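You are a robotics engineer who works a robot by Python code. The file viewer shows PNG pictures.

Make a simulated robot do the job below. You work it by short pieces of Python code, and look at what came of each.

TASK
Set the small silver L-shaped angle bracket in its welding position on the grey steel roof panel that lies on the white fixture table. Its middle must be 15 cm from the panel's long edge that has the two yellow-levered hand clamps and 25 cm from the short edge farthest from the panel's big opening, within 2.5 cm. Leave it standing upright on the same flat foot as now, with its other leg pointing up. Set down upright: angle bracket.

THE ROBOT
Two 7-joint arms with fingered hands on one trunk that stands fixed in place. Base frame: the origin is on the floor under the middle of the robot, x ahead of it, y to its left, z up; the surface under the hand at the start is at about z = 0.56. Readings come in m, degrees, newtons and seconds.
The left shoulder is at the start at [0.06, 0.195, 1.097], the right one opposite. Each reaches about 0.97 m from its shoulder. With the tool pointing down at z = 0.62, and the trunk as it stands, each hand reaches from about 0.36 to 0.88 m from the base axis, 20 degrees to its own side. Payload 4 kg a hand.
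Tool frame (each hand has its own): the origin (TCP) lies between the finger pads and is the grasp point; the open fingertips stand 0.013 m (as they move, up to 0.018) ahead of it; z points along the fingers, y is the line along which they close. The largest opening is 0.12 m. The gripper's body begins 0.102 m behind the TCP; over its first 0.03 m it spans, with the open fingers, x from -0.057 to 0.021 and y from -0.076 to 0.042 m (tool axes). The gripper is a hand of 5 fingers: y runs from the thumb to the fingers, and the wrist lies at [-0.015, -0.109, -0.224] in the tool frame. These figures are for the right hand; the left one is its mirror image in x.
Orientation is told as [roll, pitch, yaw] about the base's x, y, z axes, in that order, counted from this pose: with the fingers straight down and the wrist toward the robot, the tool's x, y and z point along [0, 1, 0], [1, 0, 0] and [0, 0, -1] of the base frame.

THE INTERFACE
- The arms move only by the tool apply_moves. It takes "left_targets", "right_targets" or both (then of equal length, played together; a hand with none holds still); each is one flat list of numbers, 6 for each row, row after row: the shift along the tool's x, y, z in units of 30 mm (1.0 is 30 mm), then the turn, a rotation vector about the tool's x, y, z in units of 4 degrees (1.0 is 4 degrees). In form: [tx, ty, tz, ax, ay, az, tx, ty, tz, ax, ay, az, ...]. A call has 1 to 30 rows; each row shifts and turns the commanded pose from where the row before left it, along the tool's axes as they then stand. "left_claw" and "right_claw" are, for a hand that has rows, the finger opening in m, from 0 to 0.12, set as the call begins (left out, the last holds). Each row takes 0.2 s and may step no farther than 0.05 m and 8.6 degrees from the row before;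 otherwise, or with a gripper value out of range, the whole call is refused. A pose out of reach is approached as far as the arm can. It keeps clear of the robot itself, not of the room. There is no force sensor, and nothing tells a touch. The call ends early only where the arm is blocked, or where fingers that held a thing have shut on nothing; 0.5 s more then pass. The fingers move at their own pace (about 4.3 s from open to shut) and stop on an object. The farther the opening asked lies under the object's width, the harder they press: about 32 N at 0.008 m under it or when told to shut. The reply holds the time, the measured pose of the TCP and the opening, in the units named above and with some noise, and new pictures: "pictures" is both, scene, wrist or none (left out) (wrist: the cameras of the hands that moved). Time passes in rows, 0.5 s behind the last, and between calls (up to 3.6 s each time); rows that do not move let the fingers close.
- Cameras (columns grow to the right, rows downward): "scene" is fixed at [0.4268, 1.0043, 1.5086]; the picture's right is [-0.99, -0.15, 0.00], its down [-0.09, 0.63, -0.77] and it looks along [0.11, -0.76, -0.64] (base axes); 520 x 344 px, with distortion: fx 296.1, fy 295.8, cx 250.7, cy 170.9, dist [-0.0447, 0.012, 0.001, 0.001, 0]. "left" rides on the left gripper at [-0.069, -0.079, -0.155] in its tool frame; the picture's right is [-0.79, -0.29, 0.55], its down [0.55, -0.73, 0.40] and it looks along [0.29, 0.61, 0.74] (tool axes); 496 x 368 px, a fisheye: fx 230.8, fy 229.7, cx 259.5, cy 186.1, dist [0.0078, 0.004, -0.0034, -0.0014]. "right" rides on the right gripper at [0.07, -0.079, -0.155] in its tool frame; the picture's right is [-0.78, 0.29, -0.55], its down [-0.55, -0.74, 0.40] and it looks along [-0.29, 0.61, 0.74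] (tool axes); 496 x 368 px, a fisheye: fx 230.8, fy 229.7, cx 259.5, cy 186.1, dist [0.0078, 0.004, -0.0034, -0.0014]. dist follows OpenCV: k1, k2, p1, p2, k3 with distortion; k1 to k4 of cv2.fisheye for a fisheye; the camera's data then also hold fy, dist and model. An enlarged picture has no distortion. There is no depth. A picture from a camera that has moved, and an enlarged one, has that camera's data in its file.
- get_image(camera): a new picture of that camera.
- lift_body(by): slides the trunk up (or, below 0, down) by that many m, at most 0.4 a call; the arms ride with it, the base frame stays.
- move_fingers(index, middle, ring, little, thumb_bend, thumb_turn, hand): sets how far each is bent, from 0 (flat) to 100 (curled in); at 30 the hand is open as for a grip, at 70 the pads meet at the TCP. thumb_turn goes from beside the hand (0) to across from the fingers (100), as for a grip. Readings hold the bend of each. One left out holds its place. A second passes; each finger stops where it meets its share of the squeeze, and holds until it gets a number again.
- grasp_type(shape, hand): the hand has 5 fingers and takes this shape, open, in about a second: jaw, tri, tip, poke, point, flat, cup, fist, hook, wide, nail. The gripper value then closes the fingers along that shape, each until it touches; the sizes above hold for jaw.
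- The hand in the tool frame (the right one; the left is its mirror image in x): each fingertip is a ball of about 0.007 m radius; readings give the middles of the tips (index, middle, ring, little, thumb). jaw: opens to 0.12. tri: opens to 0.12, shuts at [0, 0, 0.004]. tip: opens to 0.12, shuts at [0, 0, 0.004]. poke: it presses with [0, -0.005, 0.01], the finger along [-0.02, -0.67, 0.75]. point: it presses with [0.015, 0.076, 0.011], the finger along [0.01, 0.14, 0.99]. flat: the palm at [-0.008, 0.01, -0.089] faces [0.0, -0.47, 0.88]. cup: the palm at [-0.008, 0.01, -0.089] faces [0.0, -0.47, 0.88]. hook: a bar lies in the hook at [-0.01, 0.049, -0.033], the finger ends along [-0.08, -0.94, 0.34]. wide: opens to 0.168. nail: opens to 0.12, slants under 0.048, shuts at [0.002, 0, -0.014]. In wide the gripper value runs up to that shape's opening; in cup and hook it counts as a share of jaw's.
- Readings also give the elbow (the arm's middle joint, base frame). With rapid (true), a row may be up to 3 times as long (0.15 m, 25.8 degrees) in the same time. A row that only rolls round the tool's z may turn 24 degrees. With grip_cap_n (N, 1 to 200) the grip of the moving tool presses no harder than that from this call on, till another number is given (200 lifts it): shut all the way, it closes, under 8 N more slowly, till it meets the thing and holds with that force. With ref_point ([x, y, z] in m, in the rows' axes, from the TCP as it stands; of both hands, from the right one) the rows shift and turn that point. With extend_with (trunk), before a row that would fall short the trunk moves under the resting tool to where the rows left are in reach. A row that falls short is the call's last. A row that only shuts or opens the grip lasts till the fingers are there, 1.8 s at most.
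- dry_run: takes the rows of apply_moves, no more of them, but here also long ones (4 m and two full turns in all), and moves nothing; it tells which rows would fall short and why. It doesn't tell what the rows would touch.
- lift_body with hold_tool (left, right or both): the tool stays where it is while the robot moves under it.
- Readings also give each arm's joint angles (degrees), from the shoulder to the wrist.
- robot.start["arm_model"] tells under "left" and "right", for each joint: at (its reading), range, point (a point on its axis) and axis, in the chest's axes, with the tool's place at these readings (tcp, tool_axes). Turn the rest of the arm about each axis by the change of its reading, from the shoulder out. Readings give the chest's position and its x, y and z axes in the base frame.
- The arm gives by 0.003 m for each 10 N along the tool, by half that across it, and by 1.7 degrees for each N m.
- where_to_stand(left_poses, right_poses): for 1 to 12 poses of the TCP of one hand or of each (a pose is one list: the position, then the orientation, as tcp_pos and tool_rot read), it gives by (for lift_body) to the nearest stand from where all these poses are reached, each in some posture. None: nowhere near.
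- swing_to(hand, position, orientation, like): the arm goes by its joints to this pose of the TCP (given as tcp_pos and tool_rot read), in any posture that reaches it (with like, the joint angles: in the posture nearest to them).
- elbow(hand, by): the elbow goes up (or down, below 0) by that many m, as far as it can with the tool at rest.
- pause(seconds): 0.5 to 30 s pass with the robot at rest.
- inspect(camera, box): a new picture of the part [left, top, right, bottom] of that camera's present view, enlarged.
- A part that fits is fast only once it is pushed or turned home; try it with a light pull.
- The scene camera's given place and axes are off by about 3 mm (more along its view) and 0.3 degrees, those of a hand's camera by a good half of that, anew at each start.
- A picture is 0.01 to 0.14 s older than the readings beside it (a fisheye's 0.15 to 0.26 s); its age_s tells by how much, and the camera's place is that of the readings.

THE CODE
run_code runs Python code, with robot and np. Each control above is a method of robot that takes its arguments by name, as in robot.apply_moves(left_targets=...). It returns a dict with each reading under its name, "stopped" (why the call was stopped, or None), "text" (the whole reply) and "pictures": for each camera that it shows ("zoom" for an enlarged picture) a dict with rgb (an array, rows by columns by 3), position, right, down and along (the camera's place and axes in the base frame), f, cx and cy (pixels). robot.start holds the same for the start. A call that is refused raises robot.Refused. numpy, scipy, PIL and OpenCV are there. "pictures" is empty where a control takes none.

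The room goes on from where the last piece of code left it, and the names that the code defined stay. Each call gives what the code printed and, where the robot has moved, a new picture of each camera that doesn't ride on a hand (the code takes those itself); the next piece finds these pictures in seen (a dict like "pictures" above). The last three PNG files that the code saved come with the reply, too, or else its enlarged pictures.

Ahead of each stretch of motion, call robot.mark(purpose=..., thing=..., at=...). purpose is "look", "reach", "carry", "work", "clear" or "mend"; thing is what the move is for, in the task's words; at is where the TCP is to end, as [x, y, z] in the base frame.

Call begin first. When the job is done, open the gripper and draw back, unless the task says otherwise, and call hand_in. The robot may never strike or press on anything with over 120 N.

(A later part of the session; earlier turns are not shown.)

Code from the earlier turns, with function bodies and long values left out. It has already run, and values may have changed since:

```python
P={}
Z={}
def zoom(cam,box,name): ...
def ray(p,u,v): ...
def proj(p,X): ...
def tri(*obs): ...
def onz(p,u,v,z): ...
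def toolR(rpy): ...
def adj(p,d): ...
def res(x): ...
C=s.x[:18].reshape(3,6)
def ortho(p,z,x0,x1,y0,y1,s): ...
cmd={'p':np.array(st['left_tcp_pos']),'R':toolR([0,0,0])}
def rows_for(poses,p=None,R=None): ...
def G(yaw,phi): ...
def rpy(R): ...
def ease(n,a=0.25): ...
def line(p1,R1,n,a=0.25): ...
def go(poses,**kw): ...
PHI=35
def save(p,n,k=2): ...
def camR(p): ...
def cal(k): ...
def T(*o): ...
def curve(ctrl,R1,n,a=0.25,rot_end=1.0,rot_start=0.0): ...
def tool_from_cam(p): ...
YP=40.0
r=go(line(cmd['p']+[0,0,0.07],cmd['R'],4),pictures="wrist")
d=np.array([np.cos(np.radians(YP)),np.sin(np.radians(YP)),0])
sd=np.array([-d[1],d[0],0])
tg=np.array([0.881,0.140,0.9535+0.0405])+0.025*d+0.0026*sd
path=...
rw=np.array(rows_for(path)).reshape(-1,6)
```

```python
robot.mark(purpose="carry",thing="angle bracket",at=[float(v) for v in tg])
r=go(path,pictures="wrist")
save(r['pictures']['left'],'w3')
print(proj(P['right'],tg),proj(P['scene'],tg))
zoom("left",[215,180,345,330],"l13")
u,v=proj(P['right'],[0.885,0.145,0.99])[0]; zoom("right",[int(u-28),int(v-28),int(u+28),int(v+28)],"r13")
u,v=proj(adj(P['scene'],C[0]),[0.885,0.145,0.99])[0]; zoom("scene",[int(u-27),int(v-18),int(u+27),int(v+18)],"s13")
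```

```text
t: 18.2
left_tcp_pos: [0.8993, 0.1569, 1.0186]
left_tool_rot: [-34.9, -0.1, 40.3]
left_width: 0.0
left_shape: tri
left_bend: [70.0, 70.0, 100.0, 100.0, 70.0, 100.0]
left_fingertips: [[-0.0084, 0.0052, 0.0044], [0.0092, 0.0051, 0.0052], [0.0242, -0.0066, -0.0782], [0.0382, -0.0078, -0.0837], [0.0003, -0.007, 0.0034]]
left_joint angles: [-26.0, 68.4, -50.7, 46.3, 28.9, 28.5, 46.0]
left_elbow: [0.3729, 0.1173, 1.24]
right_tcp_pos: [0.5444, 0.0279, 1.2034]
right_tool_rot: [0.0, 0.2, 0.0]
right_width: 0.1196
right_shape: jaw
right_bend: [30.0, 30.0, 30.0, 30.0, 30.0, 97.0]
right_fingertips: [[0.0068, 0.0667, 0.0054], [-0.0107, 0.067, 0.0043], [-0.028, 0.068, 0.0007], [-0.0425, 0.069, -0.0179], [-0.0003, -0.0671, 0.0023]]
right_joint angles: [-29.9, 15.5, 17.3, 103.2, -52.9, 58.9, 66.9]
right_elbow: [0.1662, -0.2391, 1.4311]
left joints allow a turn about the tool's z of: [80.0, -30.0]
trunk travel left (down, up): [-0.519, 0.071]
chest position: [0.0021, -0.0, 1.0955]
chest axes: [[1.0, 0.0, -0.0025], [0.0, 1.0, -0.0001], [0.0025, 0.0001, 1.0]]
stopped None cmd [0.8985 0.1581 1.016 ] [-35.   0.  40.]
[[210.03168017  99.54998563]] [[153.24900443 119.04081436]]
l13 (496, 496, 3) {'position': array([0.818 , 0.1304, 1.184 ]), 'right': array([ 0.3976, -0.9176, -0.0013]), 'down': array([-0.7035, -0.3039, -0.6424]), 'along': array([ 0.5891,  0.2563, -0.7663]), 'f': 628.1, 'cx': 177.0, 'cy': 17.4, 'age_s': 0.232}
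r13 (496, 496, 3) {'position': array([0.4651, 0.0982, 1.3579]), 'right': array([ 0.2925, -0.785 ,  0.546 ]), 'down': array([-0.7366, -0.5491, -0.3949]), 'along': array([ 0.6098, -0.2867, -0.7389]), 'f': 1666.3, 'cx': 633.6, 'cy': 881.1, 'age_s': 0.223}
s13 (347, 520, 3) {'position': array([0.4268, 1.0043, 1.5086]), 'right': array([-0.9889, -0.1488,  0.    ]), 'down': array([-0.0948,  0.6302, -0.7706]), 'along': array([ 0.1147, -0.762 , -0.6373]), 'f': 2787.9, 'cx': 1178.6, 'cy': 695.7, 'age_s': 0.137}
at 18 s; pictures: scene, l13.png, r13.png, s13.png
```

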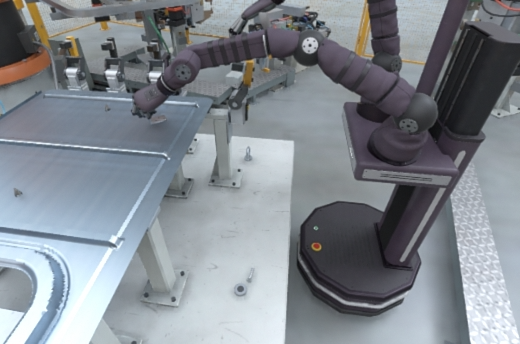

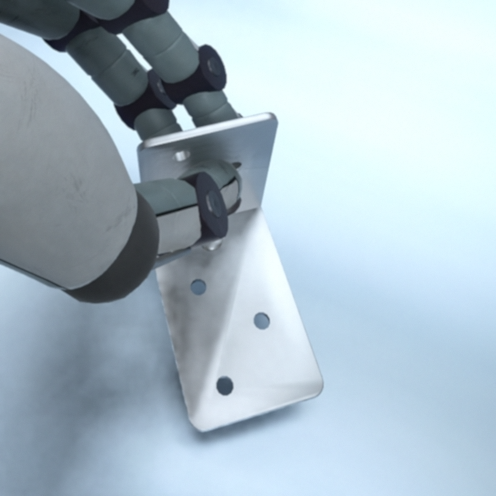

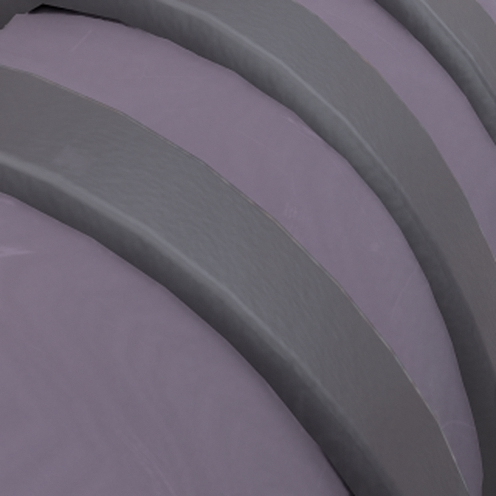

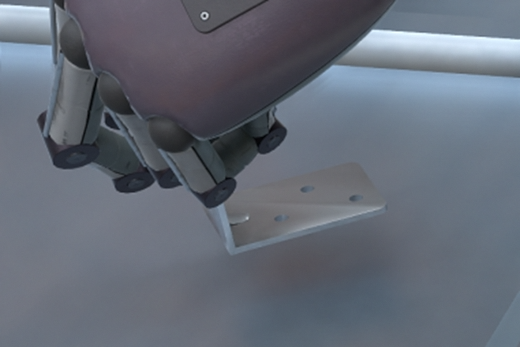

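```python
print('h1',T(("l13",262,320.5),("s13",307.5,189)))
print('h2',T(("l13",224.5,385.5),("s13",355,198)))
print('h3',T(("l13",198,286.5),("s13",281,217.5)))
print('at grasp on table',[onz(cal('l11'),u,v,0.5605) for u,v in[(262,317.5),(226.5,382.5),(199,285.5)]])
for z in (0.9806,0.9826):
    print(z,[onz(cal('l13'),u,v,z) for u,v in[(262,320.5),(224.5,385.5),(198,286.5)]])
    print(z,[onz(cal('s13'),u,v,z) for u,v in[(307.5,189),(355,198),(281,217.5)]])
print(tool_from_cam(Z['l11'])[0],tool_from_cam(Z['l13'])[0])
p=robot.get_image(camera="left")['pictures']['left']; save(p,'w3')
print(proj(p,[[1.1233,0.0563,0.9786],[1.1224,0.5378,0.9786],[0.7756,-0.0167,0.948]]))
save(robot.get_image(camera="right")['pictures']['right'],'w3r')
```

```text
h1 (array([0.8771, 0.1276, 0.9776]), [0.0014, 0.0014])
h2 (array([0.8562, 0.1321, 0.9781]), [0.0017, 0.0017])
h3 (array([0.8786, 0.1495, 0.9777]), [0.0015, 0.0015])
at grasp on table [array([0.4477, 0.4352, 0.5605]), array([0.4264, 0.4342, 0.5605]), array([0.4438, 0.4564, 0.5605])]
0.9806 [array([0.8749, 0.1271, 0.9806]), array([0.8542, 0.1315, 0.9806]), array([0.8763, 0.1487, 0.9806])]
0.9806 [array([0.8761, 0.1325, 0.9806]), array([0.856 , 0.1363, 0.9806]), array([0.8778, 0.154 , 0.9806])]
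0.9826 [array([0.8743, 0.1272, 0.9826]), array([0.8538, 0.1315, 0.9826]), array([0.8758, 0.1486, 0.9826])]
0.9826 [array([0.8744, 0.1358, 0.9826]), array([0.8544, 0.1397, 0.9826]), array([0.8761, 0.1573, 0.9826])]
[0.46317118 0.46820998 0.60227298] [0.89920007 0.1559026  1.01827307]
[[382.74225139 147.09420421]
 [145.30264053  93.3870997 ]
 [381.94193583 418.78973827]]
at 18 s; pictures: w3.png, w3r.png
```

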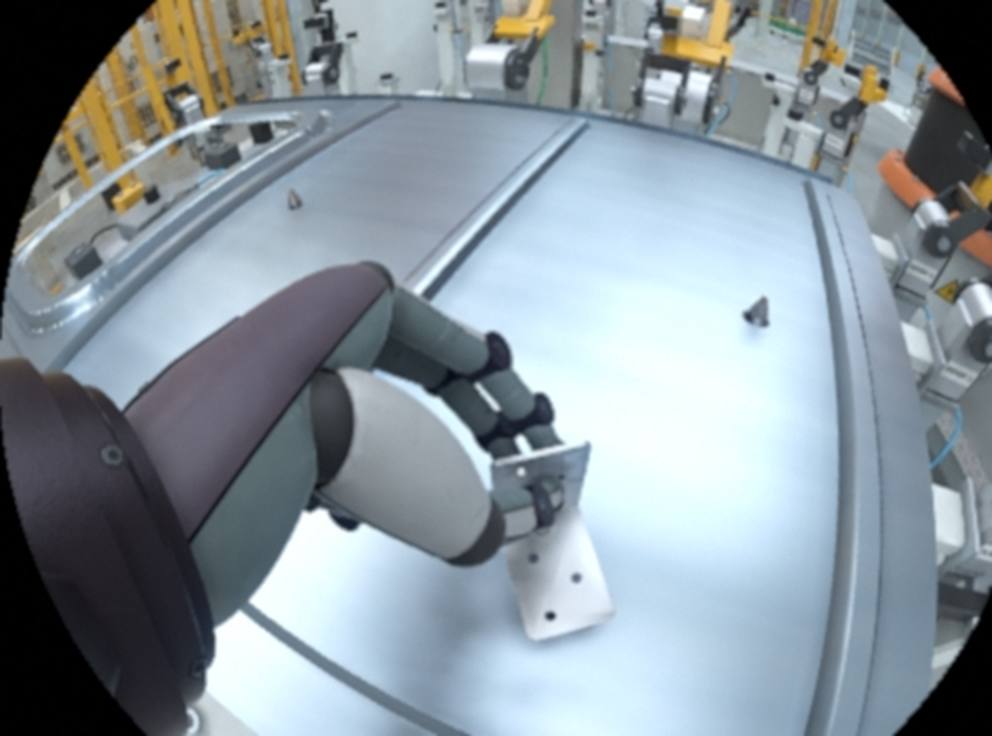

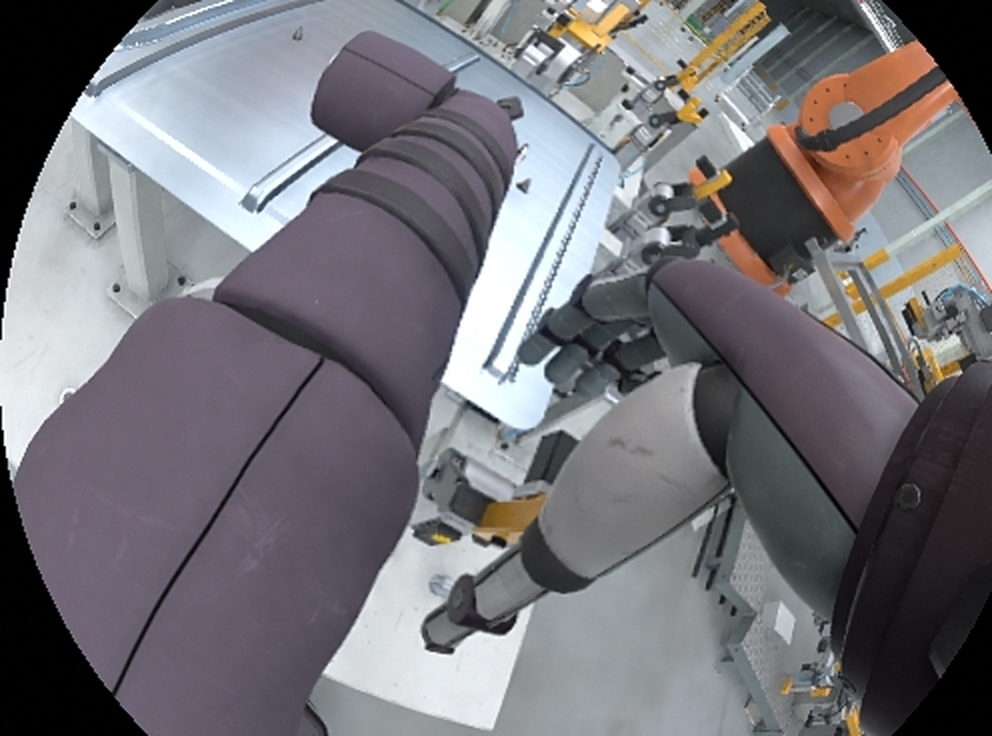

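```python
p0=cmd['p'].copy()
r=go([(p0-[0,0,dz],cmd['R']) for dz in (0.005,0.012,0.018,0.0215,0.0235)])
zoom("left",[215,180,345,330],"l14")
zoom("scene",[130,108,184,144],"s14")
```

```text
t: 19.7
left_tcp_pos: [0.8979, 0.1588, 0.9965]
left_tool_rot: [-34.9, -0.2, 40.3]
left_width: 0.0
left_shape: tri
left_bend: [70.0, 70.0, 100.0, 100.0, 70.0, 100.0]
left_fingertips: [[-0.0084, 0.0052, 0.0044], [0.0092, 0.0051, 0.0052], [0.0242, -0.0066, -0.0782], [0.0382, -0.0078, -0.0837], [0.0003, -0.007, 0.0034]]
left_joint angles: [-25.6, 69.2, -49.7, 48.0, 29.5, 25.8, 45.0]
left_elbow: [0.376, 0.1187, 1.234]
right_tcp_pos: [0.5442, 0.0277, 1.2034]
right_tool_rot: [0.0, 0.1, 0.0]
right_width: 0.1196
right_shape: jaw
right_bend: [30.0, 30.0, 30.0, 30.0, 30.0, 97.0]
right_fingertips: [[0.0068, 0.0667, 0.0054], [-0.0107, 0.067, 0.0043], [-0.028, 0.068, 0.0007], [-0.0425, 0.069, -0.0179], [-0.0003, -0.0671, 0.0023]]
right_joint angles: [-29.9, 15.5, 17.3, 103.2, -52.9, 58.9, 66.9]
right_elbow: [0.1662, -0.2391, 1.4311]
left joints allow a turn about the tool's z of: [80.0, -30.0]
trunk travel left (down, up): [-0.519, 0.071]
chest position: [0.0019, -0.0001, 1.0956]
chest axes: [[1.0, 0.0, -0.0023], [0.0, 1.0, 0.0], [0.0023, 0.0, 1.0]]
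stopped None cmd [0.8985 0.1581 0.9925] [-35.   0.  40.]
l14 (496, 496, 3) {'position': array([0.8173, 0.1303, 1.164 ]), 'right': array([ 0.3967, -0.918 , -0.0015]), 'down': array([-0.703 , -0.3028, -0.6436]), 'along': array([ 0.5903,  0.2564, -0.7654]), 'f': 628.1, 'cx': 177.0, 'cy': 17.4, 'age_s': 0.232}
s14 (347, 520, 3) {'position': array([0.4268, 1.0043, 1.5086]), 'right': array([-0.9889, -0.1488,  0.    ]), 'down': array([-0.0948,  0.6302, -0.7706]), 'along': array([ 0.1147, -0.762 , -0.6373]), 'f': 2794.5, 'cx': 1151.6, 'cy': 601.7, 'age_s': 0.136}
at 20 s; pictures: scene, l14.png, s14.png
```

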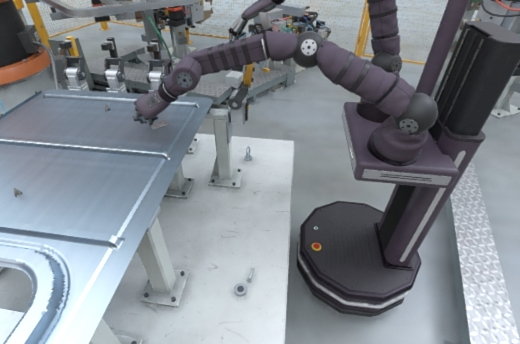

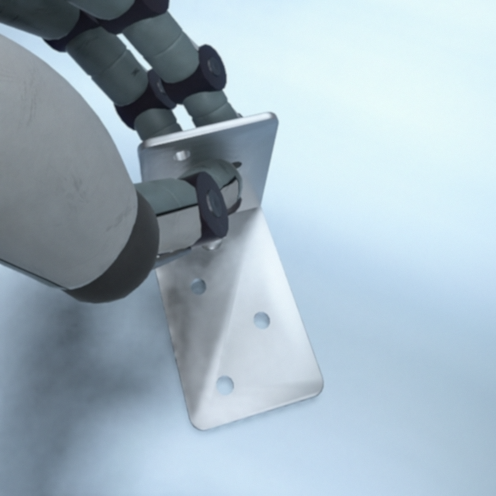

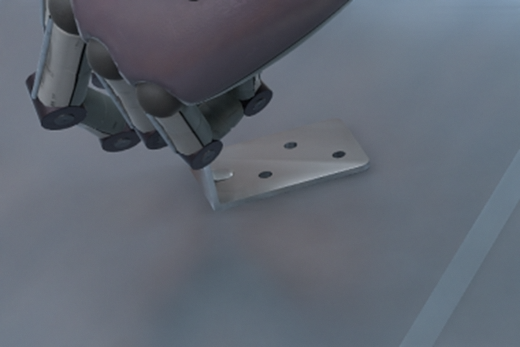

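```python
print('h1',T(("l14",262,320),("s14",290.5,145.5)))
print('h2',T(("l14",224.5,384.5),("s14",338.5,154.5)))
print('h3',T(("l14",198,286),("s14",265,174.7)))
for dz in (0.018,0.020,0.022,0.0235):
    print(dz,proj(cal('s14'),[onz(cal('s13'),u,v,0.9777)-[0,0,dz] for u,v in[(307.5,189),(355,198),(281,217.5)]]).round(1).tolist())
zoom("left",[255,285,320,330],"l15")
zoom("scene",[145,116,175,136],"s15")
```

```text
h1 (array([0.8772, 0.1275, 0.9553]), [0.0012, 0.0012])
h2 (array([0.8561, 0.1321, 0.956 ]), [0.0013, 0.0013])
h3 (array([0.8786, 0.1497, 0.9555]), [0.0011, 0.0011])
0.018 [[287.6, 135.7], [334.8, 144.8], [261.5, 164.7]]
0.02 [[288.7, 140.3], [335.8, 149.4], [262.6, 169.3]]
0.022 [[289.7, 144.9], [336.8, 154.0], [263.7, 173.9]]
0.0235 [[290.4, 148.3], [337.5, 157.5], [264.5, 177.4]]
l15 (496, 496, 3) {'position': array([0.8173, 0.1303, 1.164 ]), 'right': array([ 0.3967, -0.918 , -0.0015]), 'down': array([-0.703 , -0.3028, -0.6436]), 'along': array([ 0.5903,  0.2564, -0.7654]), 'f': 1492.7, 'cx': 33.1, 'cy': -647.0, 'age_s': 0.232}
s15 (347, 520, 3) {'position': array([0.4268, 1.0043, 1.5086]), 'right': array([-0.9889, -0.1488,  0.    ]), 'down': array([-0.0948,  0.6302, -0.7706]), 'along': array([ 0.1147, -0.762 , -0.6373]), 'f': 4367.8, 'cx': 1607.4, 'cy': 840.9, 'age_s': 0.136}
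at 20 s; pictures: l15.png, s15.png
```

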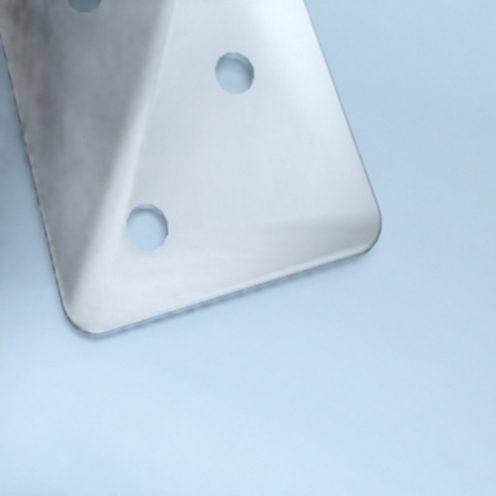

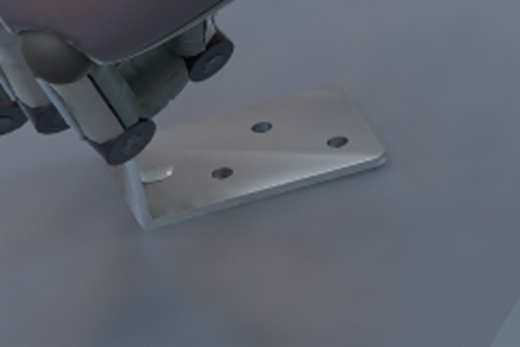

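```python
end=[0.76,0.31,1.11]
p0=cmd['p'].copy()
path=curve([p0+[0,0,0.06],p0+[0,0,0.10],[0.85,0.21,1.105],end],cmd['R'],11,a=0.3)
for q,Q in path: print(q.round(3))
t=robot.dry_run(left_targets=rows_for(path))['text']; print(t)
assert t.startswith('every row')
robot.mark(purpose="clear",thing="angle bracket",at=end)
r=robot.apply_moves(left_targets=[0]*6,left_claw=0.04)
print(r['left_width'],r['left_fingertips'])
assert r['left_width']>0.028
r=go(path,left_claw=0.10)
zoom("scene",[130,105,184,141],"s16")
u,v=proj(P['right'],[0.885,0.145,0.975])[0]; zoom("right",[int(u-28),int(v-28),int(u+28),int(v+28)],"r16")
p=robot.get_image(camera="left")['pictures']['left']; save(p,'w4')
```

```text
[0.898 0.158 0.998]
[0.898 0.158 1.014]
[0.896 0.16  1.041]
[0.885 0.173 1.072]
[0.864 0.195 1.09 ]
[0.841 0.221 1.099]
[0.817 0.247 1.104]
[0.793 0.274 1.108]
[0.775 0.294 1.109]
[0.764 0.306 1.11 ]
[0.76 0.31 1.11]
every row is in reach
left fingertips at the last pose, as now bent (base frame): [[0.77, 0.305, 1.113], [0.761, 0.316, 1.103], [0.713, 0.354, 1.162], [0.704, 0.366, 1.159], [0.756, 0.303, 1.109]]
0.0393 [[-0.0085, 0.0276, 0.0049], [0.0093, 0.0267, 0.0047], [0.0236, -0.0096, -0.0662], [0.0368, -0.0107, -0.0743], [-0.0005, -0.0282, 0.0036]]
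t: 23.9
left_tcp_pos: [0.7597, 0.3113, 1.1124]
left_tool_rot: [-35.0, 0.0, 40.0]
left_width: 0.1012
left_shape: tri
left_bend: [37.0, 37.0, 95.0, 96.0, 36.0, 98.0]
left_fingertips: [[-0.0088, 0.057, 0.0047], [0.0088, 0.0571, 0.005], [0.0236, -0.0096, -0.0662], [0.0368, -0.0107, -0.0743], [0.0007, -0.0577, 0.004]]
left_joint angles: [-30.4, 36.2, -51.5, 77.8, 31.6, 26.1, 19.6]
left_elbow: [0.2714, 0.2024, 1.3834]
right_tcp_pos: [0.5445, 0.0284, 1.2033]
right_tool_rot: [0.0, 0.2, 0.0]
right_width: 0.1196
right_shape: jaw
right_bend: [30.0, 30.0, 30.0, 30.0, 30.0, 97.0]
right_fingertips: [[0.0068, 0.0667, 0.0054], [-0.0107, 0.067, 0.0043], [-0.028, 0.068, 0.0007], [-0.0425, 0.069, -0.0179], [-0.0003, -0.0671, 0.0023]]
right_joint angles: [-29.8, 15.6, 17.2, 103.2, -53.0, 58.8, 66.9]
right_elbow: [0.1669, -0.2391, 1.4334]
left joints allow a turn about the tool's z of: [110.0, -80.0]
trunk travel left (down, up): [-0.519, 0.071]
chest position: [0.0033, -0.0004, 1.0976]
chest axes: [[1.0, 0.0, -0.002], [0.0, 1.0, -0.0005], [0.002, 0.0005, 1.0]]
stopped None cmd [0.76 0.31 1.11] [-35.   0.  40.]
s16 (347, 520, 3) {'position': array([0.4268, 1.0043, 1.5086]), 'right': array([-0.9889, -0.1488,  0.    ]), 'down': array([-0.0948,  0.6302, -0.7706]), 'along': array([ 0.1147, -0.762 , -0.6373]), 'f': 2794.5, 'cx': 1151.6, 'cy': 630.0, 'age_s': 0.118}
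r16 (496, 496, 3) {'position': array([0.4644, 0.0978, 1.3584]), 'right': array([ 0.2917, -0.7847,  0.547 ]), 'down': array([-0.7352, -0.5497, -0.3965]), 'along': array([ 0.6119, -0.2865, -0.7373]), 'f': 1685.3, 'cx': 660.5, 'cy': 855.4, 'age_s': 0.238}
at 24 s; pictures: scene, s16.png, r16.png, w4.png
```

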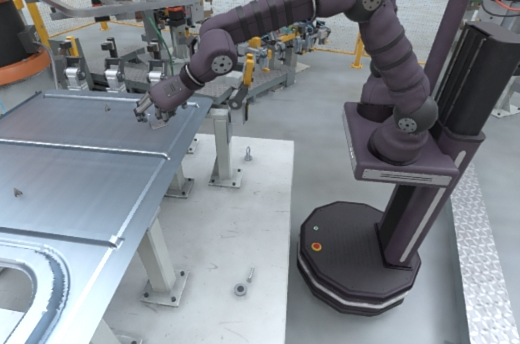

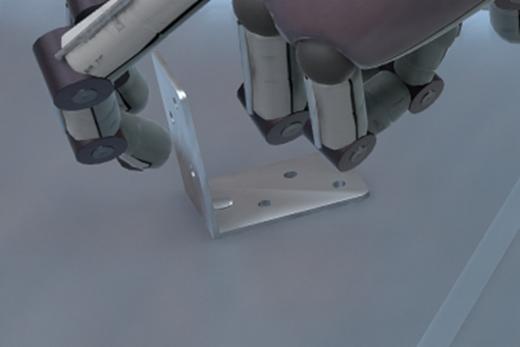

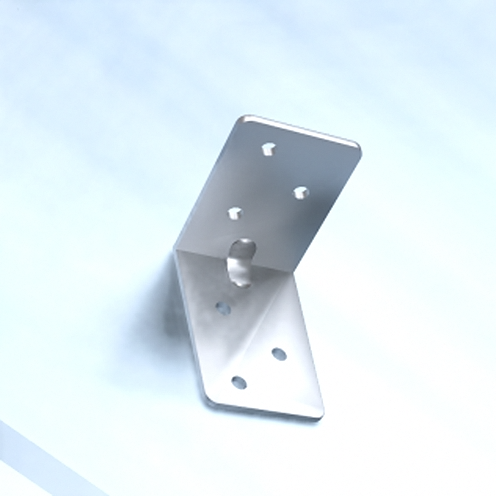

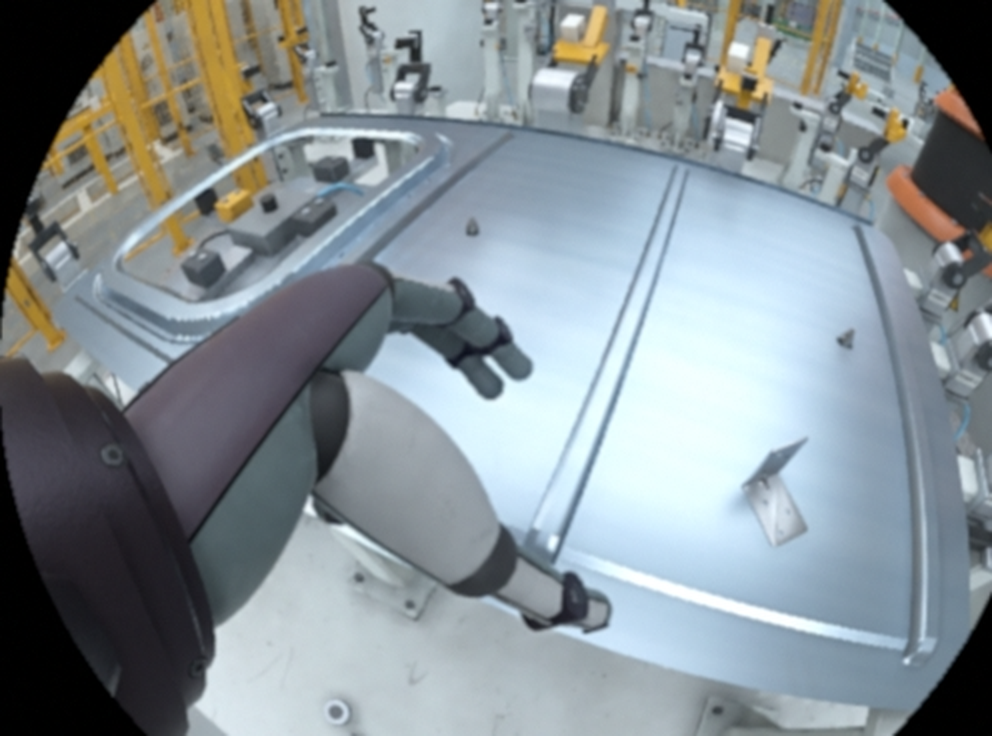

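```python
h1=T(("s16",290.5,174.5),("r16",279,354)); h3=T(("s16",264.5,203.5),("r16",223,308.5)); h2=T(("s16",338.5,184),("r16",239,383))
print(h1,h2,h3); m=(h1[0]+h3[0])/2; print('middle',m,'long',m[0]-0.731,'short',m[1]+0.110)
Z['lw']=p; q=cal('lw')
cs=np.array([onz(q,u/2-.25,v/2-.25,0.9555) for u,v in[(743,488),(777,472),(808,527),(775,547)]]); print(cs,cs.mean(0))
print('long',[onz(q,u/2,v/2,0.949) for u,v in[(600,648),(720,681),(860,706)]])
print('short',[onz(q,u/2,v/2,0.949) for u,v in[(968,560),(953,420)]])
print('ring/bolt'); zoom("scene",[228,255,298,305],"s17")
```

```text
(array([0.8787, 0.128 , 0.9559]), [0.0007, 0.0007]) (array([0.858 , 0.1321, 0.9558]), [0.0006, 0.0006]) (array([0.8804, 0.1497, 0.9558]), [0.0006, 0.0006])
middle [0.87955 0.13885 0.95585] long 0.14855000000000007 short 0.24885000000000002
[[0.8853 0.1715 0.9555]
 [0.9115 0.1415 0.9555]
 [0.8678 0.1057 0.9555]
 [0.8415 0.1347 0.9555]] [0.876525 0.13835  0.9555  ]
long [array([0.7276, 0.2443, 0.949 ]), array([0.7288, 0.1527, 0.949 ]), array([0.729 , 0.0225, 0.949 ])]
short [array([ 0.884 , -0.1101,  0.949 ]), array([ 1.0681, -0.1163,  0.949 ])]
ring/bolt
s17 (347, 520, 3) {'position': array([0.4268, 1.0043, 1.5086]), 'right': array([-0.9889, -0.1488,  0.    ]), 'down': array([-0.0948,  0.6302, -0.7706]), 'along': array([ 0.1147, -0.762 , -0.6373]), 'f': 2015.9, 'cx': 176.0, 'cy': -574.9, 'age_s': 0.118}
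at 24 s; pictures: s17.png
```

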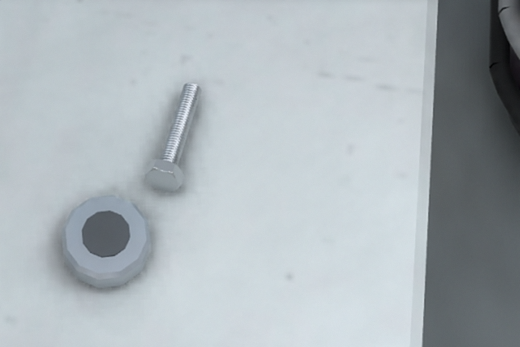

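Request:
hand_in()

```text
Handed in.
```

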